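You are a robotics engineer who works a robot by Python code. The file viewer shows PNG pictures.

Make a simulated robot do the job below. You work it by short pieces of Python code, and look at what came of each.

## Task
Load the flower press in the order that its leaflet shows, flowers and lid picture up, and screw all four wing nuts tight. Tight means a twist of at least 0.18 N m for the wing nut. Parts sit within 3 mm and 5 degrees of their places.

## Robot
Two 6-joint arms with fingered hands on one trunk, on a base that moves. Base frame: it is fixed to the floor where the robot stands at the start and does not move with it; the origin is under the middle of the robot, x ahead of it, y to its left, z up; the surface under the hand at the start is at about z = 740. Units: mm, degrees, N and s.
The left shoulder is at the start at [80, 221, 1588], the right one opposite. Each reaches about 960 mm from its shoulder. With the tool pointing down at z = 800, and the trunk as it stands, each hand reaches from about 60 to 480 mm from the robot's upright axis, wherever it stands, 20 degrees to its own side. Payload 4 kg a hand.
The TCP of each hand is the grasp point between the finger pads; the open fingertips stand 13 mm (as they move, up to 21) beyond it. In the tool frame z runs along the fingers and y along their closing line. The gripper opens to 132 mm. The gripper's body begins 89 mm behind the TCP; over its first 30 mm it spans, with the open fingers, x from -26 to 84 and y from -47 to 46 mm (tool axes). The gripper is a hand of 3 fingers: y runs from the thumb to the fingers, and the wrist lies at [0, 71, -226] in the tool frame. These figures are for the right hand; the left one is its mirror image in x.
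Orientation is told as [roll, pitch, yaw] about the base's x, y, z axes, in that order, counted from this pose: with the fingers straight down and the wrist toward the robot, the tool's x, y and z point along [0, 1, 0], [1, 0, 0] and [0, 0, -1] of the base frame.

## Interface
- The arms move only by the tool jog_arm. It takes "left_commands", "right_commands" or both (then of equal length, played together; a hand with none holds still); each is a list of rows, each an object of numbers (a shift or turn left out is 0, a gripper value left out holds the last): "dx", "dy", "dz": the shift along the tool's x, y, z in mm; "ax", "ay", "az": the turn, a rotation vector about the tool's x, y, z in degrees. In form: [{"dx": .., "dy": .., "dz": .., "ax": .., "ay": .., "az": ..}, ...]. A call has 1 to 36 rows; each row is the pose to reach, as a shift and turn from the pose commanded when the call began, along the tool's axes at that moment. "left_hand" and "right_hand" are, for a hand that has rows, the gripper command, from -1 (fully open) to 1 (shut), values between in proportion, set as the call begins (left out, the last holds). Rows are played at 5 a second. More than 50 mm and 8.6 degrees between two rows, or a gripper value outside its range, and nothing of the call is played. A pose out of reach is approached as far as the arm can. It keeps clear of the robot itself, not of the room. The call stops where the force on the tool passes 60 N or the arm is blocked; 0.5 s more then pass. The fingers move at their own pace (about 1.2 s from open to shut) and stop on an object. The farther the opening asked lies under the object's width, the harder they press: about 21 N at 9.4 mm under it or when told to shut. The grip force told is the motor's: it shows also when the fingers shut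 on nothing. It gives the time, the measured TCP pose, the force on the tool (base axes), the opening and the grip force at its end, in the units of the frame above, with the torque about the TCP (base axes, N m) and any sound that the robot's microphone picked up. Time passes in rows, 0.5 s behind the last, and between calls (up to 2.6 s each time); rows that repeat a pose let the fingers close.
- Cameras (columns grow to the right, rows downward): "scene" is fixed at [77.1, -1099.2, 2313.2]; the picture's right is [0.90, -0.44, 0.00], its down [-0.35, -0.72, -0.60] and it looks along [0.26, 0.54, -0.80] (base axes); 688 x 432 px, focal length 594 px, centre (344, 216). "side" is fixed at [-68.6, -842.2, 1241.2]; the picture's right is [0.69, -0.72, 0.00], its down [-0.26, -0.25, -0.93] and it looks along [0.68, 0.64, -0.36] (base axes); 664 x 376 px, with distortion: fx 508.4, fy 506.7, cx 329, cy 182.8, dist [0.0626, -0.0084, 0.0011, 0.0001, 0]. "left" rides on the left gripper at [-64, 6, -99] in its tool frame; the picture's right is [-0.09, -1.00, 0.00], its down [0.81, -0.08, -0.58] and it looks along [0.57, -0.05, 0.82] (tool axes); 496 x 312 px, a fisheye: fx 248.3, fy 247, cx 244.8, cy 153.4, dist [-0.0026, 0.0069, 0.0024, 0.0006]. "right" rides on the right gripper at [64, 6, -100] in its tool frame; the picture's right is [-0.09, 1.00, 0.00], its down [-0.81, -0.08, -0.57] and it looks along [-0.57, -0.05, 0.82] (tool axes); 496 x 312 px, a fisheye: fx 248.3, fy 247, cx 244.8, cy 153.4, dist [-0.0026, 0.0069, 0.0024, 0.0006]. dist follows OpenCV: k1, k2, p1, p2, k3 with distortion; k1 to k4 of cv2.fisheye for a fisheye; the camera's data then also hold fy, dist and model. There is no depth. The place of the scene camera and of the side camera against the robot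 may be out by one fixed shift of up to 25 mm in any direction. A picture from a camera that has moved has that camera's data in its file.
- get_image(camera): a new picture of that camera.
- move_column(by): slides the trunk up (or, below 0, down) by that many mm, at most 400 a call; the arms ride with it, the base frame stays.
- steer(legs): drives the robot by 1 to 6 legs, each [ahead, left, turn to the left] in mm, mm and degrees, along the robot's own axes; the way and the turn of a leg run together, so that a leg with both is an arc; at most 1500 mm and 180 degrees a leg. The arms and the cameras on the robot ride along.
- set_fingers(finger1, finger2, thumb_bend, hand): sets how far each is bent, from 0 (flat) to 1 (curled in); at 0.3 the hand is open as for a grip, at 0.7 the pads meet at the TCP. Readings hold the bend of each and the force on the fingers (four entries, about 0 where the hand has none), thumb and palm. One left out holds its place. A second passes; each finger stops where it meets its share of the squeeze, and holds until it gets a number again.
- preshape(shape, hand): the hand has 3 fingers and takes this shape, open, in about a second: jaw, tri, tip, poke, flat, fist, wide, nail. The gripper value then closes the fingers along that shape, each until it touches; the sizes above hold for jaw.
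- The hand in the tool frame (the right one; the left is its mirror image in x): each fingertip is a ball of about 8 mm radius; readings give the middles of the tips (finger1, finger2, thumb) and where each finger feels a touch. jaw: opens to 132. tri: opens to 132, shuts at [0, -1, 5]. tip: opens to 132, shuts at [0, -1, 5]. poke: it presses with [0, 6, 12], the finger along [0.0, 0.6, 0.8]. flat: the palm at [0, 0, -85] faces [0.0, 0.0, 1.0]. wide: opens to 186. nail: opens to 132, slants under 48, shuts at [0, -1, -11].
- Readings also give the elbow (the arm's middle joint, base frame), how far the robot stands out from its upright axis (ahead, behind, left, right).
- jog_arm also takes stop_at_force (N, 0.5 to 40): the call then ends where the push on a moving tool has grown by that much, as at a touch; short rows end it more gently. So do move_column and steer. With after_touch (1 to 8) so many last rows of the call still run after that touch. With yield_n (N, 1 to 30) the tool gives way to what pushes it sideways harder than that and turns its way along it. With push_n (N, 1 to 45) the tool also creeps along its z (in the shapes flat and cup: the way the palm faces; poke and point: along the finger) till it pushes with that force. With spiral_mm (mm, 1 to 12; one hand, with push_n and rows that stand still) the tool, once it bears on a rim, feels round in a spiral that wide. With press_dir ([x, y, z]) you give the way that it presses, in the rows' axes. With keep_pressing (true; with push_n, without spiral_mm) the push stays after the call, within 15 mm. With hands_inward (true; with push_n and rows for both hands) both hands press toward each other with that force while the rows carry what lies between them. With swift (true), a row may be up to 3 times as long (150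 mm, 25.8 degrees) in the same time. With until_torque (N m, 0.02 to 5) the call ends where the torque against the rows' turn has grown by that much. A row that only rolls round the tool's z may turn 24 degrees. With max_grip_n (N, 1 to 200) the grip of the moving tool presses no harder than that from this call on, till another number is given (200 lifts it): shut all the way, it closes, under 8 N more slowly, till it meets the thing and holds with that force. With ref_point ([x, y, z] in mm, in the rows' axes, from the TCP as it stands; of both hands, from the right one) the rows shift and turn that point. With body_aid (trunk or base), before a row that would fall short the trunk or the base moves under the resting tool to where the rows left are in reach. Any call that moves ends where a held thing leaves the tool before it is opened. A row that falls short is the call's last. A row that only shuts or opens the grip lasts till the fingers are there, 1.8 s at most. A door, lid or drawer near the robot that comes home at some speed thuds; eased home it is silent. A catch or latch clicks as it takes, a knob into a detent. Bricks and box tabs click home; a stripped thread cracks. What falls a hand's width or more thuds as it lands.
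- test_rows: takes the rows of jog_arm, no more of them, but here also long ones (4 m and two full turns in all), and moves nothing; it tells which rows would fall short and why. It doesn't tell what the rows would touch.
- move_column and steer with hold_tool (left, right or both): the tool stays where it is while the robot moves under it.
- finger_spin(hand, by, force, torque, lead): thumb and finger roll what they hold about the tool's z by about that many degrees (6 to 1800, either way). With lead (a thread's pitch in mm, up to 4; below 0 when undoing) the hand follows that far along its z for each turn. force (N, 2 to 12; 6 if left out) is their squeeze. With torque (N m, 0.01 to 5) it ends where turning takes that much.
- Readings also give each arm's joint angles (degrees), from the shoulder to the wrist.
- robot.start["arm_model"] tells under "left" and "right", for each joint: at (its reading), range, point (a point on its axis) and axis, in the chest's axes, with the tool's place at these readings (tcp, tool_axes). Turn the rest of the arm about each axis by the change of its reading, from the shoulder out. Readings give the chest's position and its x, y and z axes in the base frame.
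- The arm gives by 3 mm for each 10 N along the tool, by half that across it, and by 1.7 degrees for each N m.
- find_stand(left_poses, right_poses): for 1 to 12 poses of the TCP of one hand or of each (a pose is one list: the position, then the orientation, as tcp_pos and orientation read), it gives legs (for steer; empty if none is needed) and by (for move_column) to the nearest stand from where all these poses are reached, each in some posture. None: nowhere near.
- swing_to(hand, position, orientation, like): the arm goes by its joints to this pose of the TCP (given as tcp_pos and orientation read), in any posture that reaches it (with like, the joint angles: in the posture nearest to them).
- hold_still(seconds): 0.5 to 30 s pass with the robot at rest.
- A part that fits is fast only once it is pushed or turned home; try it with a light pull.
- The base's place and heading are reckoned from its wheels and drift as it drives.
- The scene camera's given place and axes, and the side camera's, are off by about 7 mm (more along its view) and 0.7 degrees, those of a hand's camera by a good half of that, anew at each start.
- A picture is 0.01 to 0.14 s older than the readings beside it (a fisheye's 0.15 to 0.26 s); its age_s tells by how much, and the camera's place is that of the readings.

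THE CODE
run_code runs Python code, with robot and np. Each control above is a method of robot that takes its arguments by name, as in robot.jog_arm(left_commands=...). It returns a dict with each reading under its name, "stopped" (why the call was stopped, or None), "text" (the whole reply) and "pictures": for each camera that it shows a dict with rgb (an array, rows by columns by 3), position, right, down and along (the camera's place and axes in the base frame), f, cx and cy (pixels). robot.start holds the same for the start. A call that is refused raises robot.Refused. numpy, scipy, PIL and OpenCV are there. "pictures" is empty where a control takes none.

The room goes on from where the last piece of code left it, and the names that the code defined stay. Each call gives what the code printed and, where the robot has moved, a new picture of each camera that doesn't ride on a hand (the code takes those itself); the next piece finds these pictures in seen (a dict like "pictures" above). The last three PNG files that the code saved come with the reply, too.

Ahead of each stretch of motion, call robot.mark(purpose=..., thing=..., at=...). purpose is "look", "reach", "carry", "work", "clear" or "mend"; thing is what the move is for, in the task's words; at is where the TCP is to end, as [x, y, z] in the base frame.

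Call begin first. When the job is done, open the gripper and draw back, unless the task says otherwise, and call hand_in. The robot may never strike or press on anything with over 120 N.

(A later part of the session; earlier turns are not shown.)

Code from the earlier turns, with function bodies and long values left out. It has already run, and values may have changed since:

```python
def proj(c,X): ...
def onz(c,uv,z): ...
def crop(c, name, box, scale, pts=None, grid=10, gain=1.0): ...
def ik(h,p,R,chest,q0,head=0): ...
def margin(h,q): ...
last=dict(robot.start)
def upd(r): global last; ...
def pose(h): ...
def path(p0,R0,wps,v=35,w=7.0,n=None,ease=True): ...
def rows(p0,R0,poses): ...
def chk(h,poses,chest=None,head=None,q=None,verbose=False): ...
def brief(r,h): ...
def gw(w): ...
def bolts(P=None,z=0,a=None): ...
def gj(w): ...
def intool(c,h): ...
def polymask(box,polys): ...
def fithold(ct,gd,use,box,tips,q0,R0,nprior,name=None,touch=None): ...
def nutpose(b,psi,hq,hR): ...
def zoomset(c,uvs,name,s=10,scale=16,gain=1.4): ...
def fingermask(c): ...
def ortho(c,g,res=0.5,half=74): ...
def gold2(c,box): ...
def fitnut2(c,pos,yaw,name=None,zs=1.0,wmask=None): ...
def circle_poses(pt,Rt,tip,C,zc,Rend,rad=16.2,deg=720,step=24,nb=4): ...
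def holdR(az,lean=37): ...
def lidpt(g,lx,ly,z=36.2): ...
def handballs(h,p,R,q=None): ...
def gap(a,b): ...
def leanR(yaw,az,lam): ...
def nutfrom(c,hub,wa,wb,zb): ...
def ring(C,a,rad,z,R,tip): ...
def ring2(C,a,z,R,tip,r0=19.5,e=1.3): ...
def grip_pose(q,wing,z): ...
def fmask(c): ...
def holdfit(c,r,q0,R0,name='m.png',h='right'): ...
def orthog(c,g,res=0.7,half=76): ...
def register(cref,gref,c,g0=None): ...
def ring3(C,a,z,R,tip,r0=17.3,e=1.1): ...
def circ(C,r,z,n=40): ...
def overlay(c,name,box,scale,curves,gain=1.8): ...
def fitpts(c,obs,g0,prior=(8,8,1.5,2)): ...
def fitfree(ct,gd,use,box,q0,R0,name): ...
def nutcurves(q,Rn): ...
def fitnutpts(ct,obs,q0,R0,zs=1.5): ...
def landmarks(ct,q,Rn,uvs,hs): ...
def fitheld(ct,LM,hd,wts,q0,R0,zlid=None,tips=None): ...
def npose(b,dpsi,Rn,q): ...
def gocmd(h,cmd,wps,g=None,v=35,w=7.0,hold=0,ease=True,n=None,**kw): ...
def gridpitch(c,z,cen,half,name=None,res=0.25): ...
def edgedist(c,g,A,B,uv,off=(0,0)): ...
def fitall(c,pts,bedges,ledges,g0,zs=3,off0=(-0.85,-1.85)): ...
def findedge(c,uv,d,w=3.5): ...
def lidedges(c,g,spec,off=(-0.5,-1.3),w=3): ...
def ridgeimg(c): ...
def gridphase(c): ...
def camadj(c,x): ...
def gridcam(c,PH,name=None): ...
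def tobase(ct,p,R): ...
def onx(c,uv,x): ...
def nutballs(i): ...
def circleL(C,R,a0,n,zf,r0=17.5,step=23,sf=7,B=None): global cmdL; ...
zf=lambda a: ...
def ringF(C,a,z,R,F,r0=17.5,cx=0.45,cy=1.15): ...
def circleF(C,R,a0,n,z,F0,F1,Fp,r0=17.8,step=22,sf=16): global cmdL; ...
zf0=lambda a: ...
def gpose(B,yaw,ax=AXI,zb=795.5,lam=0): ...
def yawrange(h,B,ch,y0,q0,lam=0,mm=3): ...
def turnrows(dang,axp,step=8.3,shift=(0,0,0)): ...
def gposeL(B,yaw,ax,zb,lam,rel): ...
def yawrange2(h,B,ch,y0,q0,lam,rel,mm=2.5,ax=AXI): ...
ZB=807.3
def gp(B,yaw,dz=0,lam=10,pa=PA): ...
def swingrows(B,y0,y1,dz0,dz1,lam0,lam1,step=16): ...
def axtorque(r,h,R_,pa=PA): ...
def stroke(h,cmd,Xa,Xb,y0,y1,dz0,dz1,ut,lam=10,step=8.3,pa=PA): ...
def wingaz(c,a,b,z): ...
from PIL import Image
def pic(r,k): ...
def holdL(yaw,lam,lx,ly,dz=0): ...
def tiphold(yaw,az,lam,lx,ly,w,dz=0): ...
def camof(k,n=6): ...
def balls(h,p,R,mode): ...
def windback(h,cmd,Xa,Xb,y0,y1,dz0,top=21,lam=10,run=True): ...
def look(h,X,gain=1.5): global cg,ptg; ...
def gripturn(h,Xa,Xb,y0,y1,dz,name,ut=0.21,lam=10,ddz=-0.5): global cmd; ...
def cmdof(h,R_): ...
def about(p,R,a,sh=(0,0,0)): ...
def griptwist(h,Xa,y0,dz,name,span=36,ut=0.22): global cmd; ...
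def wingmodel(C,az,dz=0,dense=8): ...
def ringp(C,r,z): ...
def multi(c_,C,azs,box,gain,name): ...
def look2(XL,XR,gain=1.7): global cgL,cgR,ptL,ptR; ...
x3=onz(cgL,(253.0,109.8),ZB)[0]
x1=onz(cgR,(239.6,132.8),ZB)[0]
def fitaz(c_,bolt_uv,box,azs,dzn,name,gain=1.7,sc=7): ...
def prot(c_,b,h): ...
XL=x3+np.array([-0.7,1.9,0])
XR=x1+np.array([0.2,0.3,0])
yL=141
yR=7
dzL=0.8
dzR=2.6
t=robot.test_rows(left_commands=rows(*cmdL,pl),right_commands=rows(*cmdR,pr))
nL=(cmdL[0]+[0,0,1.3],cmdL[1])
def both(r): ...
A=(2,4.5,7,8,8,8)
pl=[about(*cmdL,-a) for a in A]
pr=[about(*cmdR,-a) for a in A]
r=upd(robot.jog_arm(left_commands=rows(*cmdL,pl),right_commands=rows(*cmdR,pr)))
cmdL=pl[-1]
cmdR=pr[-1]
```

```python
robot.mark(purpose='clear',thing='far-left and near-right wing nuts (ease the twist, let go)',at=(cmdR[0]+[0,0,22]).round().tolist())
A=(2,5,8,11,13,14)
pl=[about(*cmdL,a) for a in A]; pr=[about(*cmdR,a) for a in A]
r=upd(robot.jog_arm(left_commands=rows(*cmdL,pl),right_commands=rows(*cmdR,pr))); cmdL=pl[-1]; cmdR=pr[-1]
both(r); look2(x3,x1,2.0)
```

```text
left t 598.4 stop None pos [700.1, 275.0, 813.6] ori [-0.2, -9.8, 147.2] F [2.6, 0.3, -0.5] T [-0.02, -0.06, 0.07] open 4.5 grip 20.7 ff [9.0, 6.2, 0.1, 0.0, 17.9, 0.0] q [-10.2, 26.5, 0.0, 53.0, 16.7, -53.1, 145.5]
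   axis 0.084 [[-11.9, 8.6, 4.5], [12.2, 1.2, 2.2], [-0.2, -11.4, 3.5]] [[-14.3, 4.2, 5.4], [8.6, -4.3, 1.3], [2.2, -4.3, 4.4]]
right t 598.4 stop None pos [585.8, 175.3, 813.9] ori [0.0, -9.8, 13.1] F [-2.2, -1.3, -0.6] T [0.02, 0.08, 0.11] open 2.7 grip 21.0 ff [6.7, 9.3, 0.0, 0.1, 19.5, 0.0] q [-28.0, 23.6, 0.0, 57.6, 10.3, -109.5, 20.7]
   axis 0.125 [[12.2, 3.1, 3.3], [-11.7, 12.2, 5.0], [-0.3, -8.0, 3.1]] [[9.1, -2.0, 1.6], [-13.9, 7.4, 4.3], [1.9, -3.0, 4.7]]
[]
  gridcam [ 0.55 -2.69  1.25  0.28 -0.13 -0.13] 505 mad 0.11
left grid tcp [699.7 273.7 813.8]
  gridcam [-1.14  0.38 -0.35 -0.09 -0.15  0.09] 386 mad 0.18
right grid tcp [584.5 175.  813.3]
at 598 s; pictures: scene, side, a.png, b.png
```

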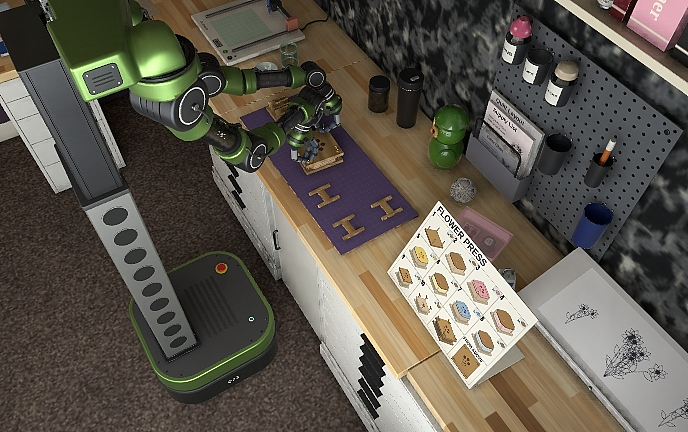

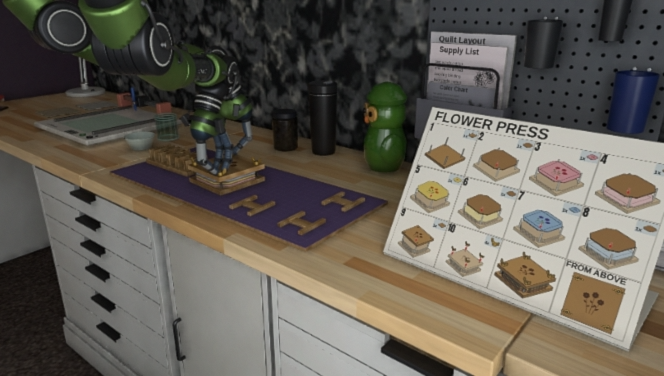

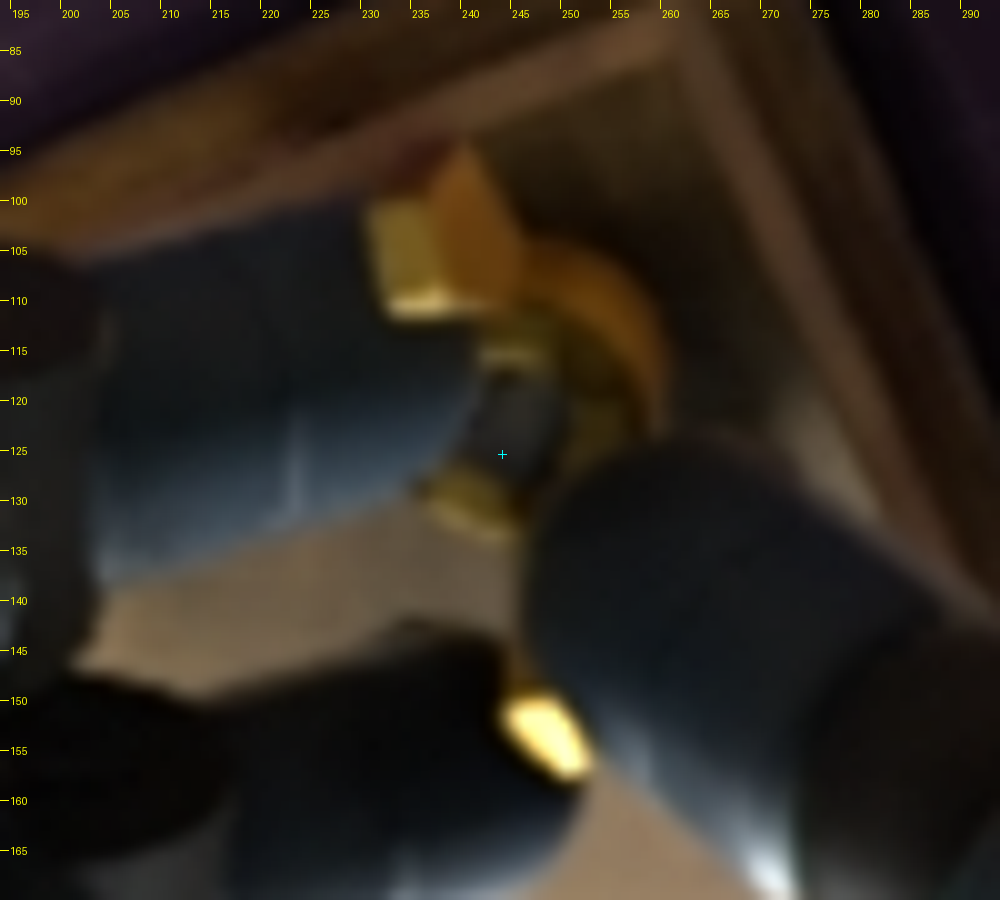

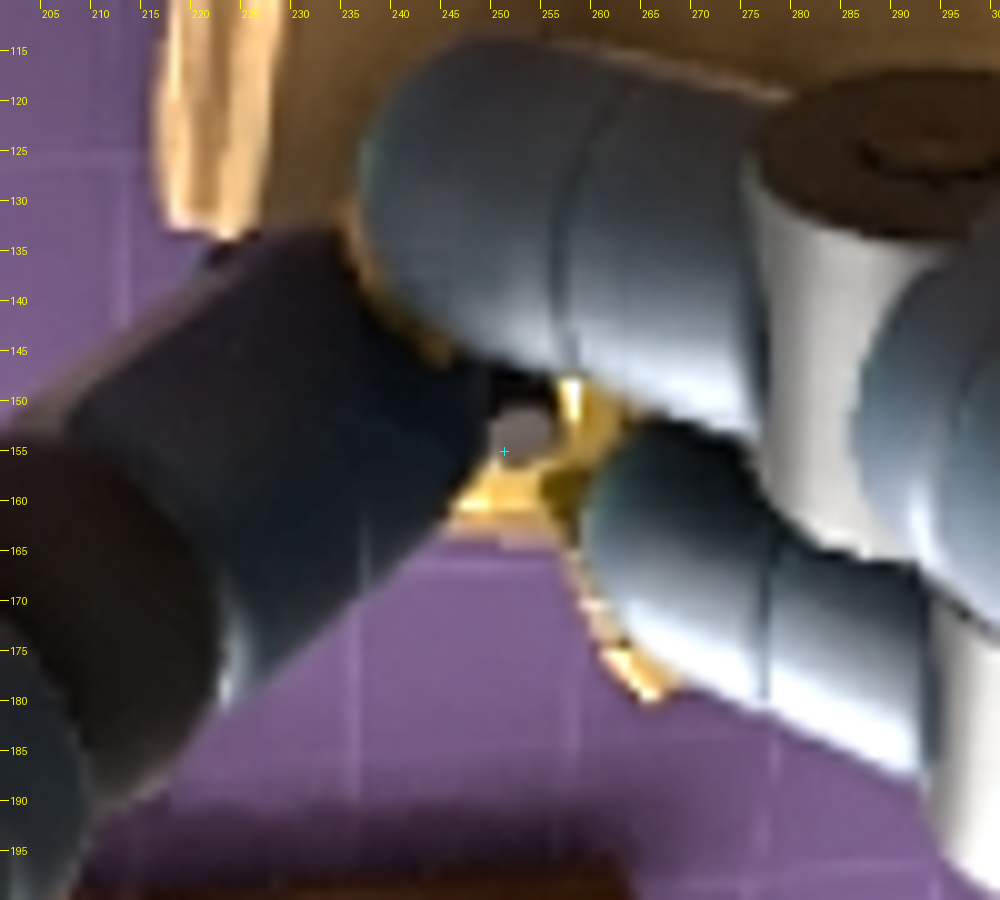

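```python
robot.mark(purpose='work',thing='far-left and near-right wing nuts (light check that they hold)',at=cmdR[0].round().tolist())
c3b,c1b=cgL,cgR
A=(2,5,8,10,10)
pl=[cmdL]*len(A); pr=[about(*cmdR,a) for a in A]
t=robot.test_rows(right_commands=rows(*cmdR,pr)); print(t['text'][:200])
print(int(gap(balls('left',*pose('left'),5),balls('right',*pose('right'),5))),int(gap(balls('left',*pose('left'),5),balls('right',*pr[-1],5))))
a_=balls('left',*pose('left'),5); b_=balls('right',*pr[-1],5); D=np.linalg.norm(a_[0][:,None]-b_[0][None],axis=2)-a_[1][:,None]-b_[1][None]
for k in np.argsort(D.ravel())[:4]:
    i,j=np.unravel_index(k,D.shape); print(i,j,a_[0][i].round(),a_[1][i],b_[0][j].round(),b_[1][j],D[i,j].round())
print([l for l in last['text'].split('\n') if 'allow' in l])
```

```text
every row is in reach
right fingertips at the last pose, as now bent (base frame): [[583.0, 187.0, 812.0], [602.0, 169.0, 812.0], [578.0, 172.0, 810.0]]
-1 -2
6 6 [ 673.  291. 1048.] 62.0 [ 613.  186. 1048.] 62.0 -3.0
5 6 [ 708.  269. 1015.] 48.0 [ 613.  186. 1048.] 62.0 20.0
4 6 [714. 265. 983.] 48.0 [ 613.  186. 1048.] 62.0 34.0
6 5 [ 673.  291. 1048.] 62.0 [ 575.  170. 1015.] 48.0 50.0
["left joints allow a turn about the tool's z of: [50.0, -10.0]", "right joints allow a turn about the tool's z of: [150.0, -30.0]"]
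at 598 s; pictures: scene, side
```

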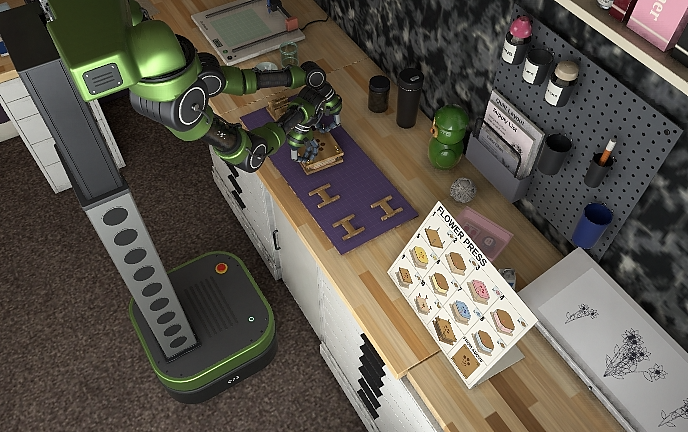

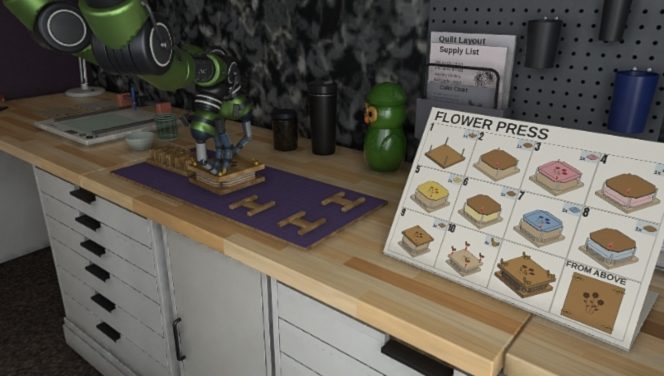

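```python
r=upd(robot.jog_arm(right_commands=rows(*cmdR,pr))); cmdR=pr[-1]
both(r); look2(x3,x1,2.0)
```

```text
left t 600.1 stop None pos [699.8, 275.1, 813.5] ori [-0.2, -9.8, 147.2] F [1.1, -0.6, 0.3] T [0.0, -0.04, 0.09] open 4.7 grip 20.8 ff [9.9, 6.4, 0.0, 0.0, 17.6, 0.0] q [-10.2, 26.5, 0.0, 53.0, 16.7, -53.1, 145.5]
   axis 0.098 [[-11.9, 8.6, 4.5], [12.2, 1.2, 2.2], [-0.2, -11.4, 3.5]] [[-13.9, 3.2, 5.2], [8.6, -3.4, 0.8], [2.4, -5.2, 4.0]]
right t 600.1 stop None pos [586.2, 175.4, 814.4] ori [-0.1, -9.9, 23.0] F [-1.8, 1.7, 1.4] T [-0.05, 0.14, 0.01] open 1.9 grip 16.1 ff [6.2, 5.1, 0.1, 0.1, 14.2, 0.0] q [-28.6, 23.9, 0.0, 57.3, 5.4, -110.6, 11.1]
   axis 0.014 [[12.1, 3.5, 4.0], [-12.2, 9.1, 4.2], [-0.3, -6.9, 2.9]] [[10.3, -0.6, 3.2], [-14.8, 5.4, 3.7], [-5.3, -6.8, 12.1]]
[]
  gridcam [ 0.46 -2.78  1.29  0.31 -0.14 -0.13] 496 mad 0.11
left grid tcp [699.3 273.8 813.7]
  gridcam [-0.39  0.52 -1.26 -0.16 -0.09  0.09] 446 mad 0.18
right grid tcp [584.9 175.1 813.8]
at 600 s; pictures: scene, side, a.png, b.png
```

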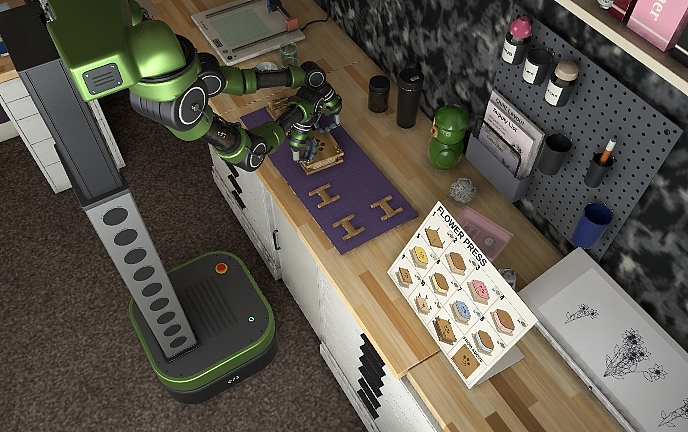

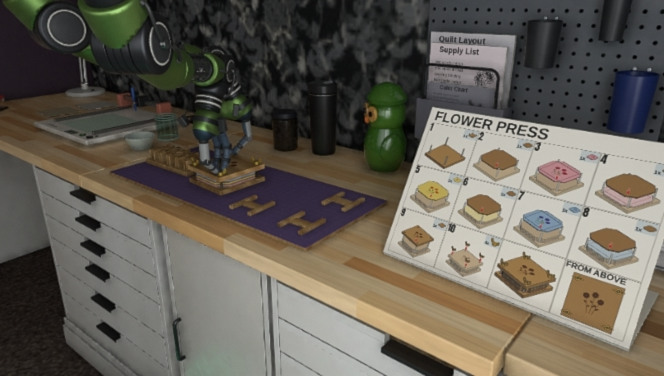

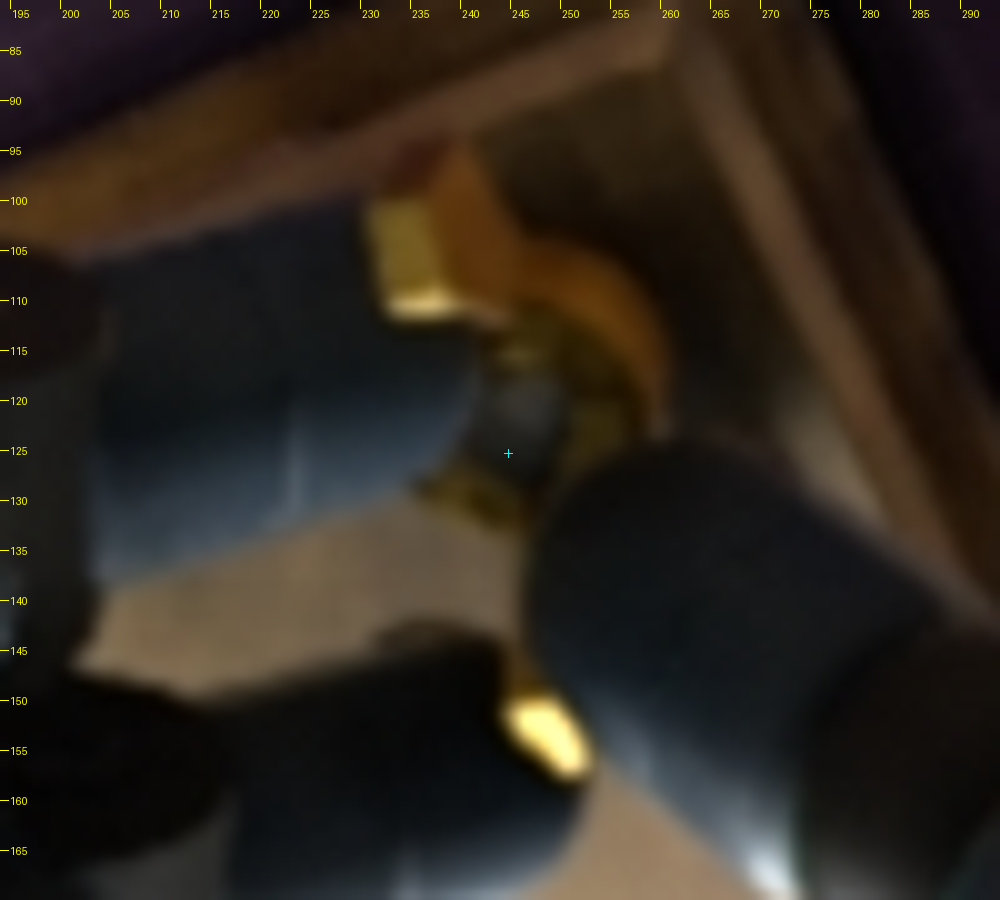

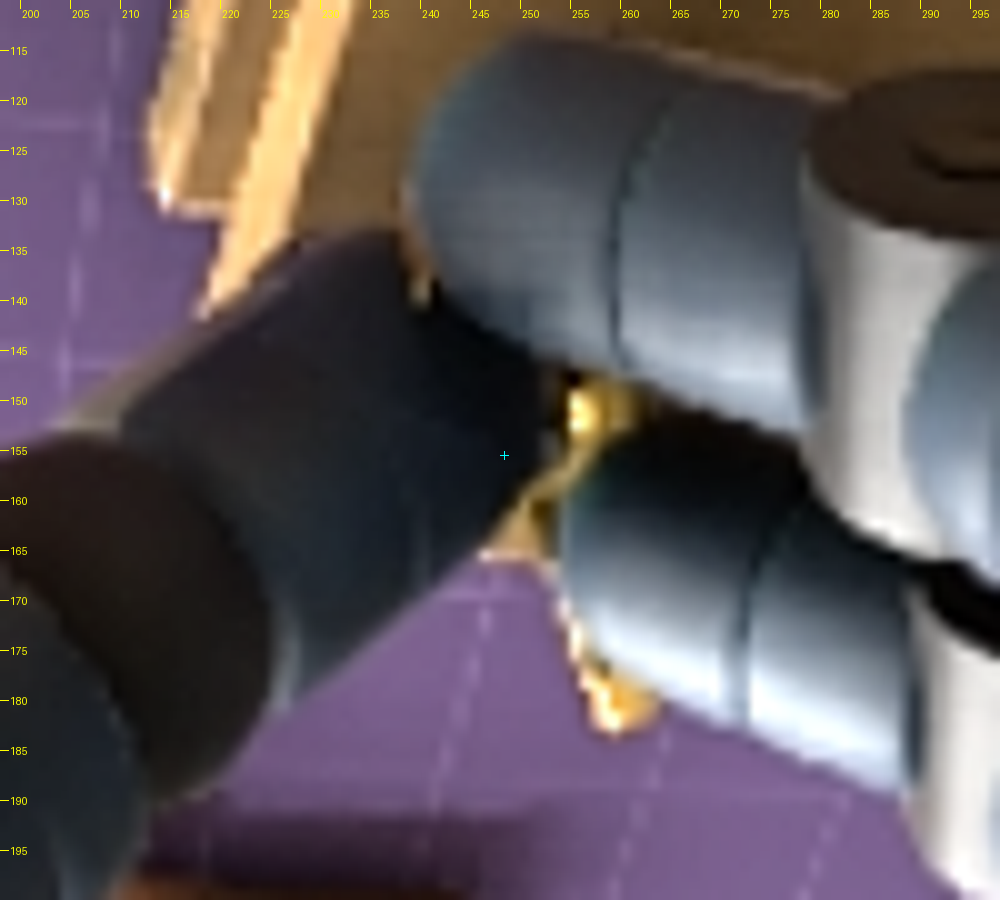

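```python
A=(2,5,8,11,14,16)
pr=[about(*cmdR,a) for a in A]
t=robot.test_rows(right_commands=rows(*cmdR,pr)); print(t['text'][:100]); chk('right',pr)
if t['text'].startswith('every row'):
    r=upd(robot.jog_arm(right_commands=rows(*cmdR,pr),until_torque=0.14)); cmdR=pr[-1] if r['stopped'] is None else pose('right')
    both(r); look2(x3,x1,2.0)
```

```text
every row is in reach
right fingertips at the last pose, as now bent (base frame): [[579.0, 186.0, 8
right 6 rows; margin 4.8 err 0.0 max step 3.0 end [ -30.   25.   56.   -3. -110.   -5.]
left t 601.6 stop stopped in row 6 (right hand): the torque grew by the amount asked; the commanded pose is now the measured one pos [697.4, 275.5, 812.3] ori [-0.1, -9.8, 147.5] F [-1.4, 0.4, -0.6] T [0.04, -0.03, 0.13] open 5.1 grip 20.8 ff [10.6, 7.3, 0.0, 0.0, 17.3, 0.1] q [-10.2, 26.4, 0.0, 53.2, 16.5, -53.1, 145.8]
   axis 0.121 [[-11.9, 8.6, 4.5], [12.2, 1.2, 2.2], [-0.2, -11.4, 3.5]] [[-13.3, 3.5, 4.7], [9.3, -4.1, 1.0], [3.2, -5.1, 3.8]]
right t 601.6 stop stopped in row 6 (right hand): the torque grew by the amount asked; the commanded pose is now the measured one pos [584.3, 174.6, 815.4] ori [0.2, -9.6, 31.7] F [1.0, 0.0, -0.1] T [-0.05, 0.02, -0.07] open 1.8 grip 21.1 ff [7.2, 9.2, 0.0, 0.1, 14.3, 0.0] q [-29.1, 24.0, 0.0, 57.2, 1.2, -111.4, 2.4]
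   axis -0.075 [[12.2, 5.7, 3.9], [-12.2, 9.1, 4.2], [-0.3, -6.9, 2.9]] [[9.4, 1.0, 2.9], [-7.7, 6.0, 11.9], [-5.5, -6.6, 12.6]]
[]
  gridcam [ 1.2  -2.78  1.06  0.37 -0.18 -0.23] 515 mad 0.12
left grid tcp [698.8 273.6 813.6]
  gridcam [-0.99  0.5  -0.35 -0.08 -0.12  0.6 ] 568 mad 0.18
right grid tcp [583.5 174.5 814.2]
at 602 s; pictures: scene, side, a.png, b.png
```

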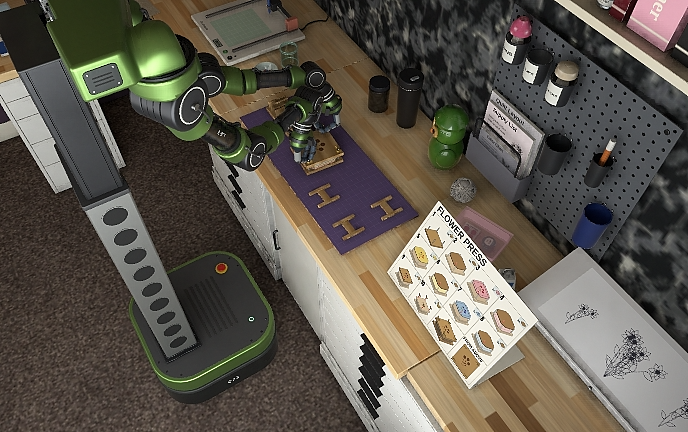

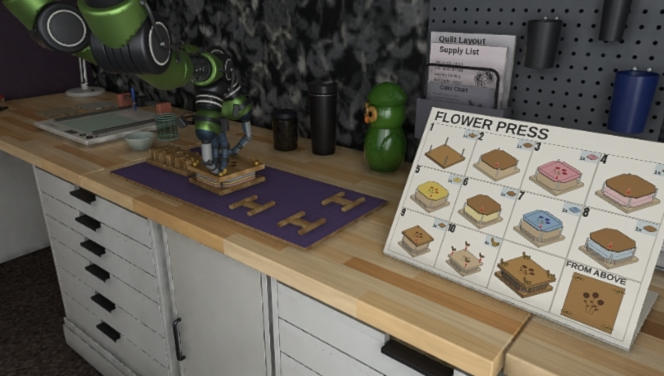

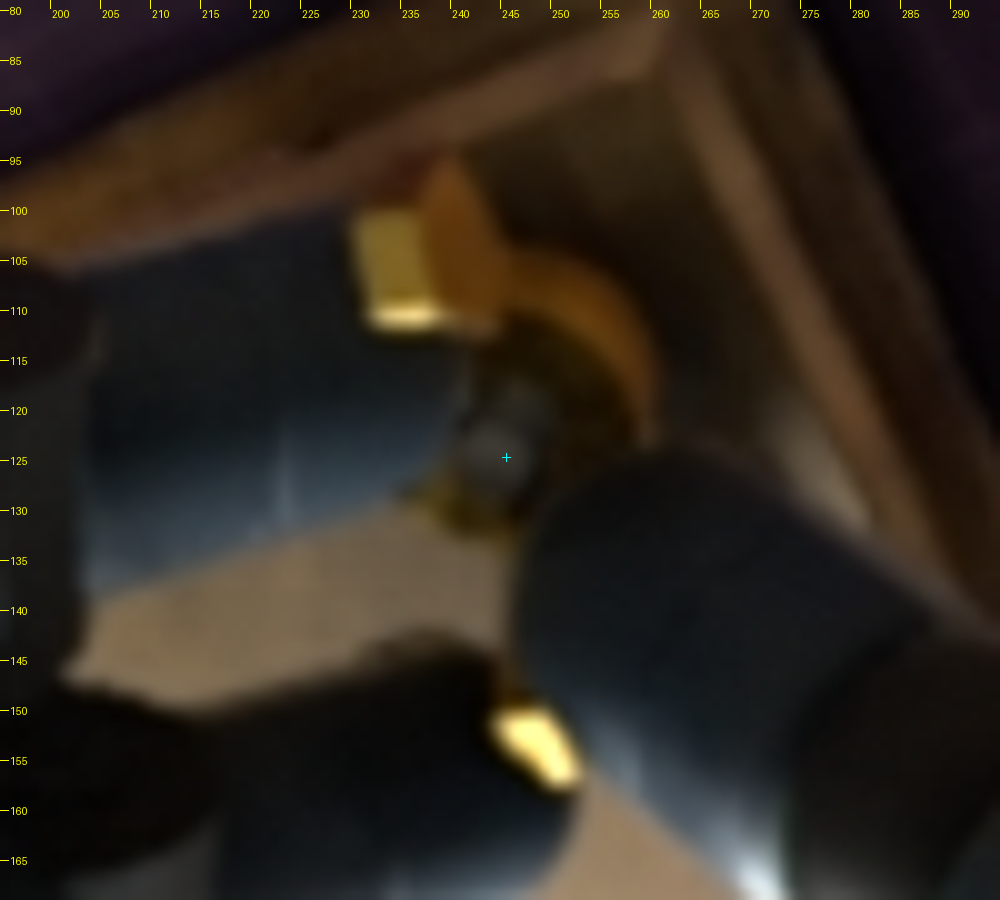

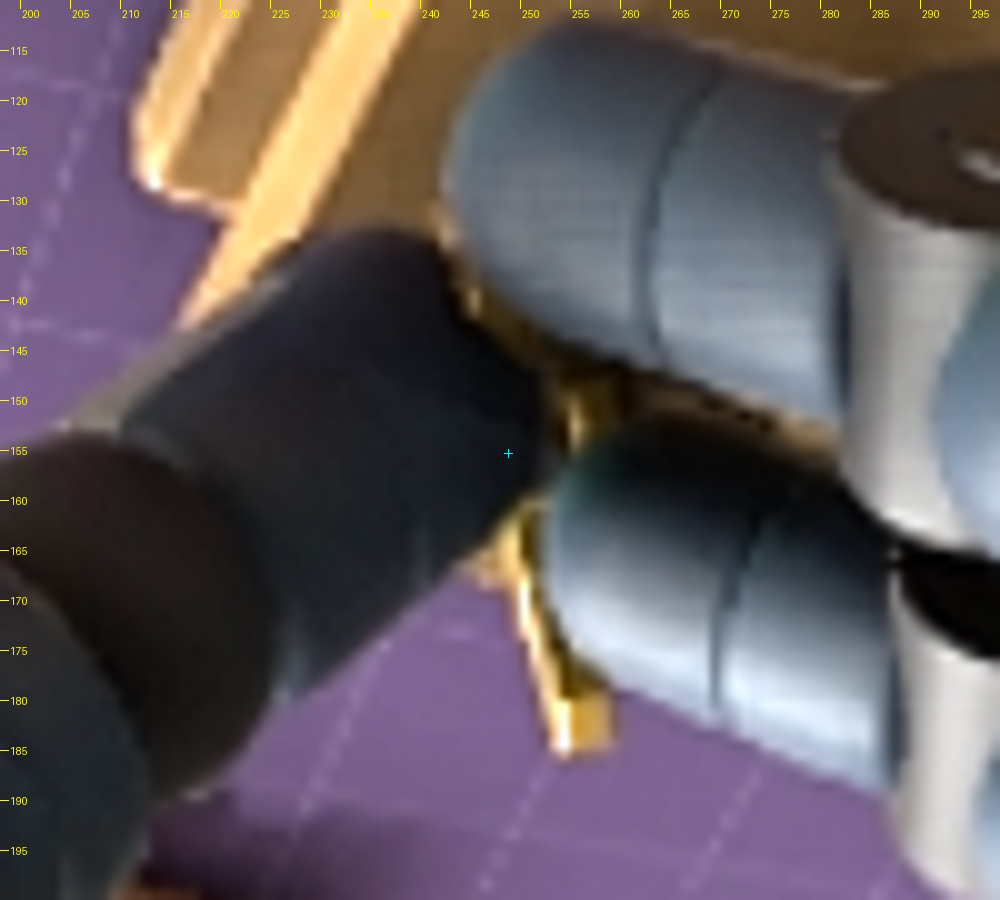

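```python
cmdL=cmdof('left',pose('left')[1]); cmdR=cmdof('right',pose('right')[1]); print(cmdL[0].round(1),cmdR[0].round(1))
robot.mark(purpose='clear',thing='far-left and near-right wing nuts',at=(cmdR[0]+[0,0,22]).round().tolist())
up=(0.3,1,2.5,8,16,21)
pl=[(cmdL[0]+[0,0,z],cmdL[1]) for z in up]; pr=[(cmdR[0]+[0,0,z],cmdR[1]) for z in up]
r=upd(robot.jog_arm(left_commands=rows(*cmdL,pl),right_commands=rows(*cmdR,pr),left_hand=gw(19),right_hand=gw(18))); cmdL=pl[-1]; cmdR=pr[-1]
both(r); look2(x3,x1,1.7)
u=proj(cgR,[[701.5,167.3,805]])[0].astype(int); crop(cgR,'/tmp/t.png',(u[0]-35,u[1]-35,u[0]+35,u[1]+35),8,gain=1.6,grid=5); a=np.array(Image.open('/tmp/t.png').convert('RGB'))
u=proj(cgL,[[587,281,805]])[0].astype(int); crop(cgL,'/tmp/t.png',(u[0]-35,u[1]-35,u[0]+35,u[1]+35),8,gain=1.6,grid=5); b=np.array(Image.open('/tmp/t.png').convert('RGB'))
Image.fromarray(np.hstack([a,b])).save('/tmp/t.png')
```

```text
[698.4 275.7 813.8] [584.6 174.4 814.8]
left t 604.3 stop None pos [698.8, 275.7, 834.2] ori [-0.1, -9.9, 147.3] F [-0.6, 0.3, -0.2] T [0.0, -0.04, 0.04] open 19.3 grip 0.0 ff [0.1, 0.0, 0.0, 0.1, 0.0, 0.0] q [-10.2, 25.2, 0.0, 58.6, 15.9, -57.4, 147.0]
   axis 0.036 [[-12.2, 17.4, 5.2], [12.2, 17.1, 5.5], [-0.1, -19.2, 3.9]] None
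right t 604.3 stop None pos [583.1, 173.4, 834.9] ori [0.2, -9.7, 31.7] F [-0.3, 0.0, 0.1] T [-0.02, 0.0, -0.01] open 17.1 grip 0.0 ff [0.0, 0.0, 0.0, 0.0, 0.1, 0.1] q [-29.0, 22.9, 0.0, 62.4, 1.2, -115.5, 2.3]
   axis -0.009 [[12.2, 17.0, 5.5], [-12.0, 16.8, 5.1], [0.0, -18.3, 4.3]] None
[]
  gridcam [ 0.01 -2.89  0.66  0.4  -0.16 -0.21] 443 mad 0.1
left grid tcp [698.8 273.5 834.3]
  gridcam [-0.09  1.14 -0.27 -0.12 -0.1   0.06] 526 mad 0.17
right grid tcp [583.4 174.4 835. ]
at 604 s; pictures: scene, side, a.png, b.png, t.png
```

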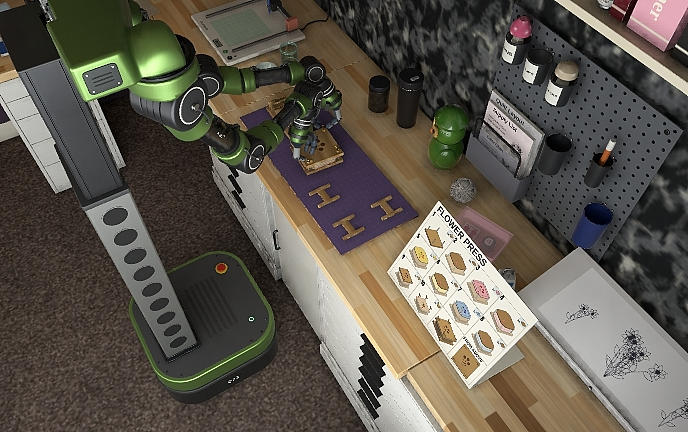

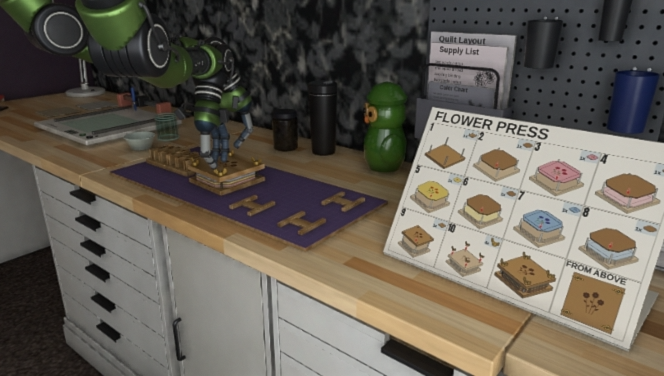

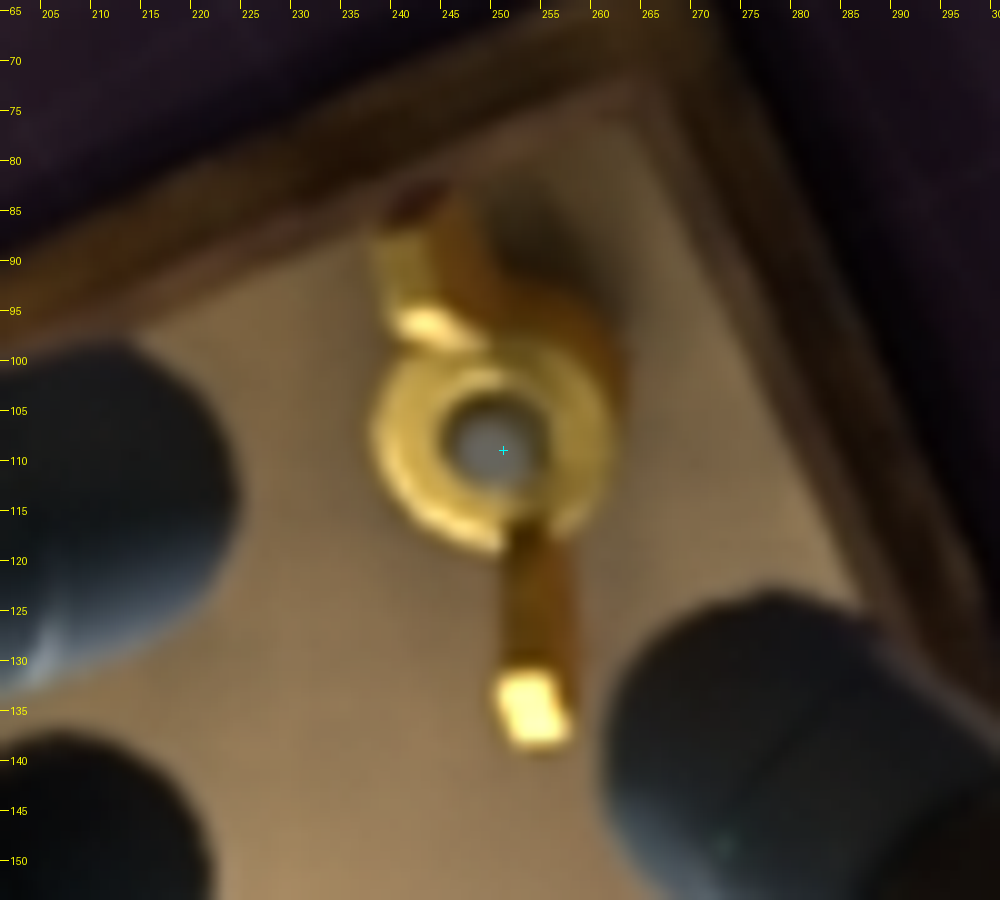

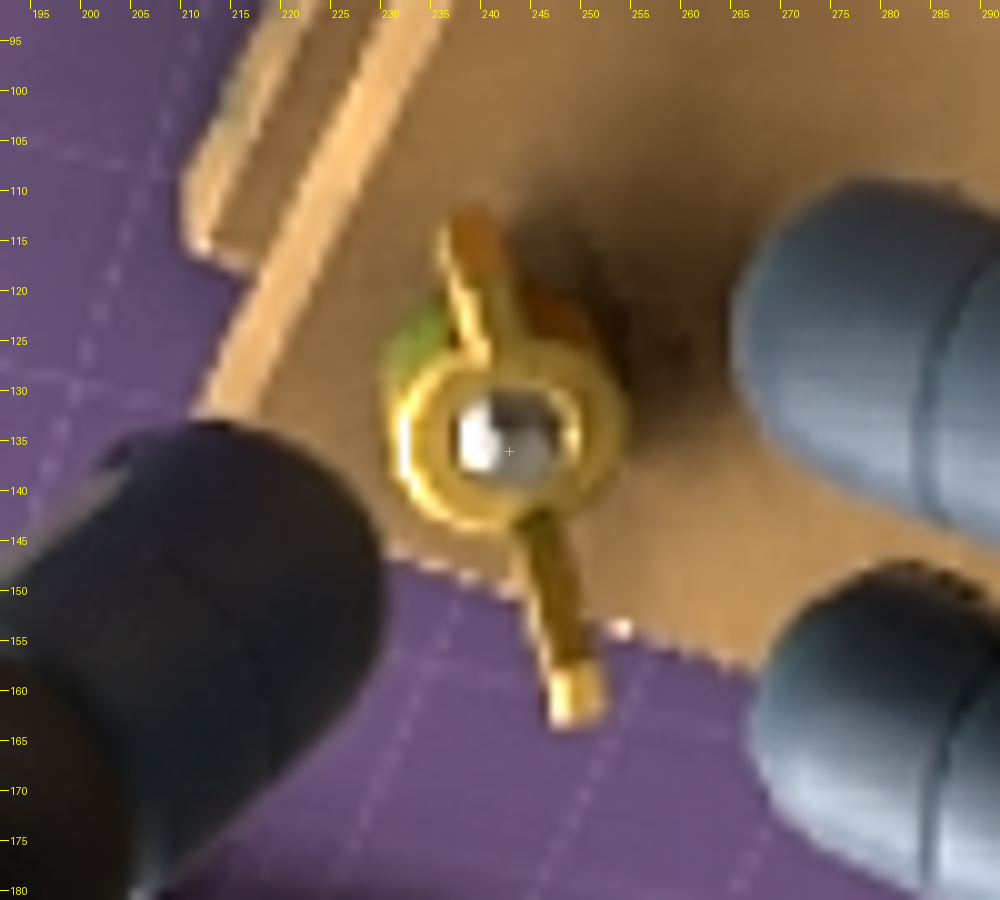

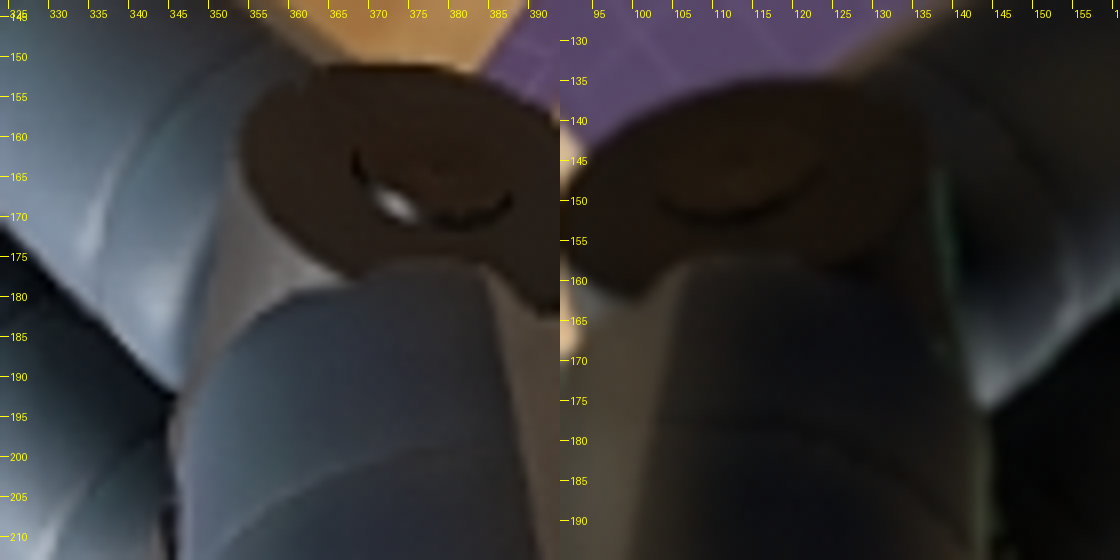

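```python
x3=onz(cgL,(250.2,109),ZB)[0]; x1=onz(cgR,(243.8,136.5),ZB)[0]; d_=x3-x1; yawP=np.degrees(np.arctan2(d_[1],d_[0]))-45; ctr=(x1+x3)/2
gP=np.array([ctr[0],ctr[1],762,yawP]); B0,B1,B2,B3=bolts(gP,45.3,56.5); print(gP.round(1),B0.round(1),B2.round(1))
print('B3',wingaz(cgL,(241,91.5),(254.2,135),811.5),'B1',wingaz(cgR,(240.6,122),(249.7,160.5),812.5))
chN=np.array(last['chest position'])
for yl in(159,-21):
    for lam in(10,6):
        print(yl,lam,'gaps',[int(gap(balls('left',*gp(B0,yl-a,z,lam),w),balls('right',*gp(B2,-20-a,z,lam),w))) for a,z,w in((0,22,18),(0,2,18),(10,2,5),(20,2,5))])
        for d in(0,-30,-50,-70):
            o=[]
            for y,z in((yl,22),(yl,2),(yl-20,2)):
                q,e=ik('left',*gp(B0,y,z,lam),chN+[0,0,d],[-10,7,0,90,20,-70,160] if yl>0 else [-17,15,0,80,-15,-110,-20],4.6); o.append((round(float(e),1),round(margin('left',q))))
            for y,z in((-20,22),(-20,2),(-40,2)):
                q,e=ik('right',*gp(B2,y,z,lam),chN+[0,0,d],[-20,40,0,40,20,-100,45],4.6); o.append((round(float(e),1),round(margin('right',q)),round(q[3])))
            print('   ',d,o)
```

```text
[644.7 224.3 762.   -0.1] [588.3 280.9 807.3] [701.1 167.7 807.3]
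B3 (78.9, 28.1) B1 (127.8, 28.0)
159 10 gaps [13, 13, 11, 12]
    0 [(0.0, 8), (0.0, 8), (0.0, 32), (15.3, 0, 2), (26.2, 0, 2), (20.7, 0, 2)]
    -30 [(0.0, 7), (0.0, 7), (0.0, 30), (0.0, 20, 22), (8.6, 0, 2), (1.5, 13, 15)]
    -50 [(0.0, 6), (0.0, 7), (0.0, 29), (0.0, 16, 34), (0.0, 20, 22), (0.0, 27, 30)]
    -70 [(0.0, 6), (0.0, 6), (0.0, 28), (0.0, 11, 41), (0.0, 16, 34), (0.0, 21, 39)]
159 6 gaps [30, 30, 29, 25]
    0 [(0.0, 9), (0.0, 9), (0.0, 35), (26.2, 0, 2), (36.9, 0, 2), (27.9, 0, 2)]
    -30 [(0.0, 8), (0.0, 8), (0.0, 33), (10.3, 0, 2), (21.0, 0, 2), (11.5, 0, 2)]
    -50 [(0.0, 7), (0.0, 8), (0.0, 31), (0.0, 18, 20), (10.3, 0, 2), (0.0, 17, 19)]
    -70 [(0.0, 7), (0.0, 7), (0.0, 30), (0.0, 12, 32), (0.0, 18, 20), (0.0, 21, 33)]
-21 10 gaps [17, 17, 14, 12]
    0 [(0.0, -2), (0.0, 2), (0.0, 6), (15.3, 0, 2), (26.2, 0, 2), (20.7, 0, 2)]
    -30 [(0.0, -7), (0.0, -4), (0.0, 0), (0.0, 20, 22), (8.6, 0, 2), (1.5, 13, 15)]
    -50 [(0.0, -10), (0.0, -7), (0.0, -3), (0.0, 16, 34), (0.0, 20, 22), (0.0, 27, 30)]
    -70 [(0.0, -14), (0.0, -10), (0.0, -6), (0.0, 11, 41), (0.0, 16, 34), (0.0, 21, 39)]
-21 6 gaps [14, 14, 11, 9]
    0 [(0.0, -4), (0.0, 0), (0.0, 4), (26.2, 0, 2), (36.9, 0, 2), (27.9, 0, 2)]
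    -30 [(0.0, -9), (0.0, -6), (0.0, -2), (10.3, 0, 2), (21.0, 0, 2), (11.5, 0, 2)]
    -50 [(0.0, -13), (0.0, -9), (0.0, -5), (0.0, 18, 20), (10.3, 0, 2), (0.0, 17, 19)]
    -70 [(0.0, -16), (0.0, -13), (0.0, -8), (0.0, 12, 32), (0.0, 18, 20), (0.0, 21, 33)]
at 604 s; pictures: none, as the robot has not moved
```

```python
mL=gp(np.array([650,306.]),150,24); mR=gp(np.array([668,122.]),-24,24)
pl=path(*cmdL,[gp(np.array([688,300.]),146,24),mL],n=9); pr=path(*cmdR,[gp(np.array([612,134.]),4,24),mR],n=9)
g1=[int(gap(balls('left',*a,18),balls('right',*b,18))) for a,b in zip(pl,pr)]; print(g1); qa=chk('left',pl); qb=chk('right',pr)
chU=chN+[0,0,-60]
def leg2(a,b): return path(*a,[gp(np.array([607,300.]),156,23),gp(B0+[0,1.5,0],159,21)],n=6),path(*b,[gp(np.array([693,142.]),-22,23),gp(B2,-20,22)],n=6)
pl2,pr2=leg2(mL,mR)
g2=[int(gap(balls('left',*a,18),balls('right',*b,18))) for a,b in zip(pl2,pr2)]; print(g2); chk('left',[mL]+pl2,chU,q=qa); chk('right',[mR]+pr2,chU,q=qb)
t=robot.test_rows(left_commands=rows(*cmdL,pl),right_commands=rows(*cmdR,pr)); print(t['text'][:200])
```

```text
[2, 19, 34, 45, 53, 39, 29, 29, 32]
left 9 rows; margin 23.2 err 0.0 max step 2.4 end [ -7.  16.  72.  15. -62. 149.]
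right 9 rows; margin 0.2 err 0.0 max step 6.1 end [-18.  33.  45.  22. -99.  46.]
[33, 37, 38, 29, 19, 14]
left 7 rows; margin 6.3 err 0.0 max step 10.8 end [-12.   6.  94.   7. -72. 166.]
right 7 rows; margin 4.3 err 0.0 max step 15.1 end [ -21.   43.   38.   21. -102.   46.]
every row is in reach
left fingertips at the last pose, as now bent (base frame): [[639.0, 319.0, 833.0], [627.0, 299.0, 833.0], [664.0, 291.0, 828.0]]
right fingertips at the last pose, as now bent (
at 604 s; pictures: scene, side
```

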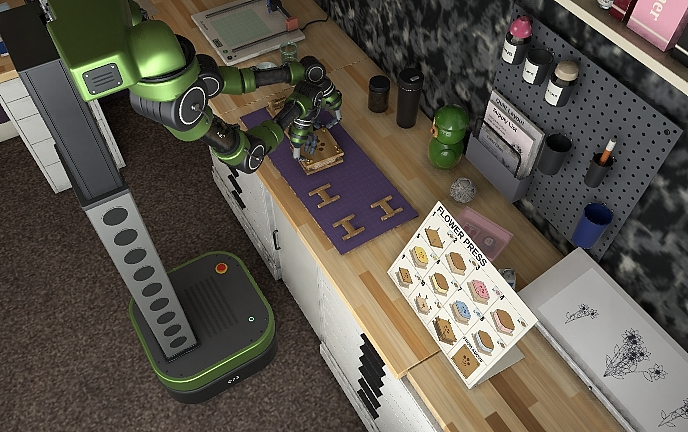

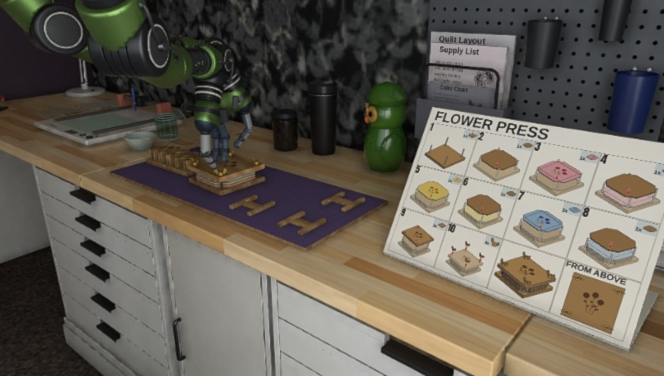

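```python
robot.mark(purpose='reach',thing='near-left and far-right wing nuts (tighten again after they moved back)',at=pr2[-1][0].round().tolist())
r=upd(robot.jog_arm(left_commands=rows(*cmdL,pl),right_commands=rows(*cmdR,pr))); brief(r,'left'); brief(r,'right')
if r['stopped'] is None:
    r=upd(robot.move_column(by=-60,hold_tool='both')); print(r['stopped'],r['chest position'])
    a,b=pose('left'),pose('right'); pl2,pr2=leg2(a,b)
    if r['stopped'] is None:
        r=upd(robot.jog_arm(left_commands=rows(*a,pl2),right_commands=rows(*b,pr2))); brief(r,'left'); brief(r,'right'); cmdL=pl2[-1]; cmdR=pr2[-1]
look2(B0,B2)
```

```text
left t 607.3 stop None pos [648.8, 300.1, 835.4] ori [0.2, -9.8, 149.4] F [0.8, -0.8, -0.2] T [-0.01, 0.02, 0.0] open 19.3 grip 0.1 ff [0.0, 0.1, 0.0, 0.1, 0.1, 0.0] q [-7.8, 15.5, 0.0, 73.1, 15.4, -62.1, 148.4]
right t 607.3 stop None pos [670.2, 128.9, 834.4] ori [0.0, -10.0, -23.8] F [-0.2, -0.4, -0.3] T [0.01, -0.01, -0.01] open 17.1 grip 0.0 ff [0.0, 0.0, 0.0, 0.0, 0.1, 0.1] q [-17.8, 31.7, 0.0, 48.2, 21.5, -100.8, 46.5]
None [83.7, 115.2, 1409.9]
left t 610.5 stop None pos [586.3, 274.9, 830.3] ori [-0.3, -10.1, 159.2] F [0.4, 0.0, -0.1] T [-0.01, 0.03, 0.0] open 19.3 grip 0.0 ff [0.0, 0.0, 0.0, 0.1, 0.0, 0.0] q [-12.6, 5.8, 0.0, 94.8, 6.6, -71.3, 166.4]
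right t 610.5 stop None pos [701.8, 174.7, 832.8] ori [0.1, -10.2, -20.4] F [0.5, 0.5, -0.3] T [0.01, -0.02, -0.03] open 17.1 grip 0.1 ff [0.0, 0.1, 0.0, 0.0, 0.1, 0.0] q [-20.7, 41.0, 0.0, 41.4, 21.5, -103.0, 46.9]
  gridcam [ 2.13 -1.44  1.4   0.12 -0.1  -0.07] 521 mad 0.21
left grid tcp [588.1 274.2 831.7]
  gridcam [ 0.07 -1.04  0.21  0.1   0.04  0.  ] 455 mad 0.14
right grid tcp [702.  173.7 833.2]
at 611 s; pictures: scene, side, a.png, b.png
```

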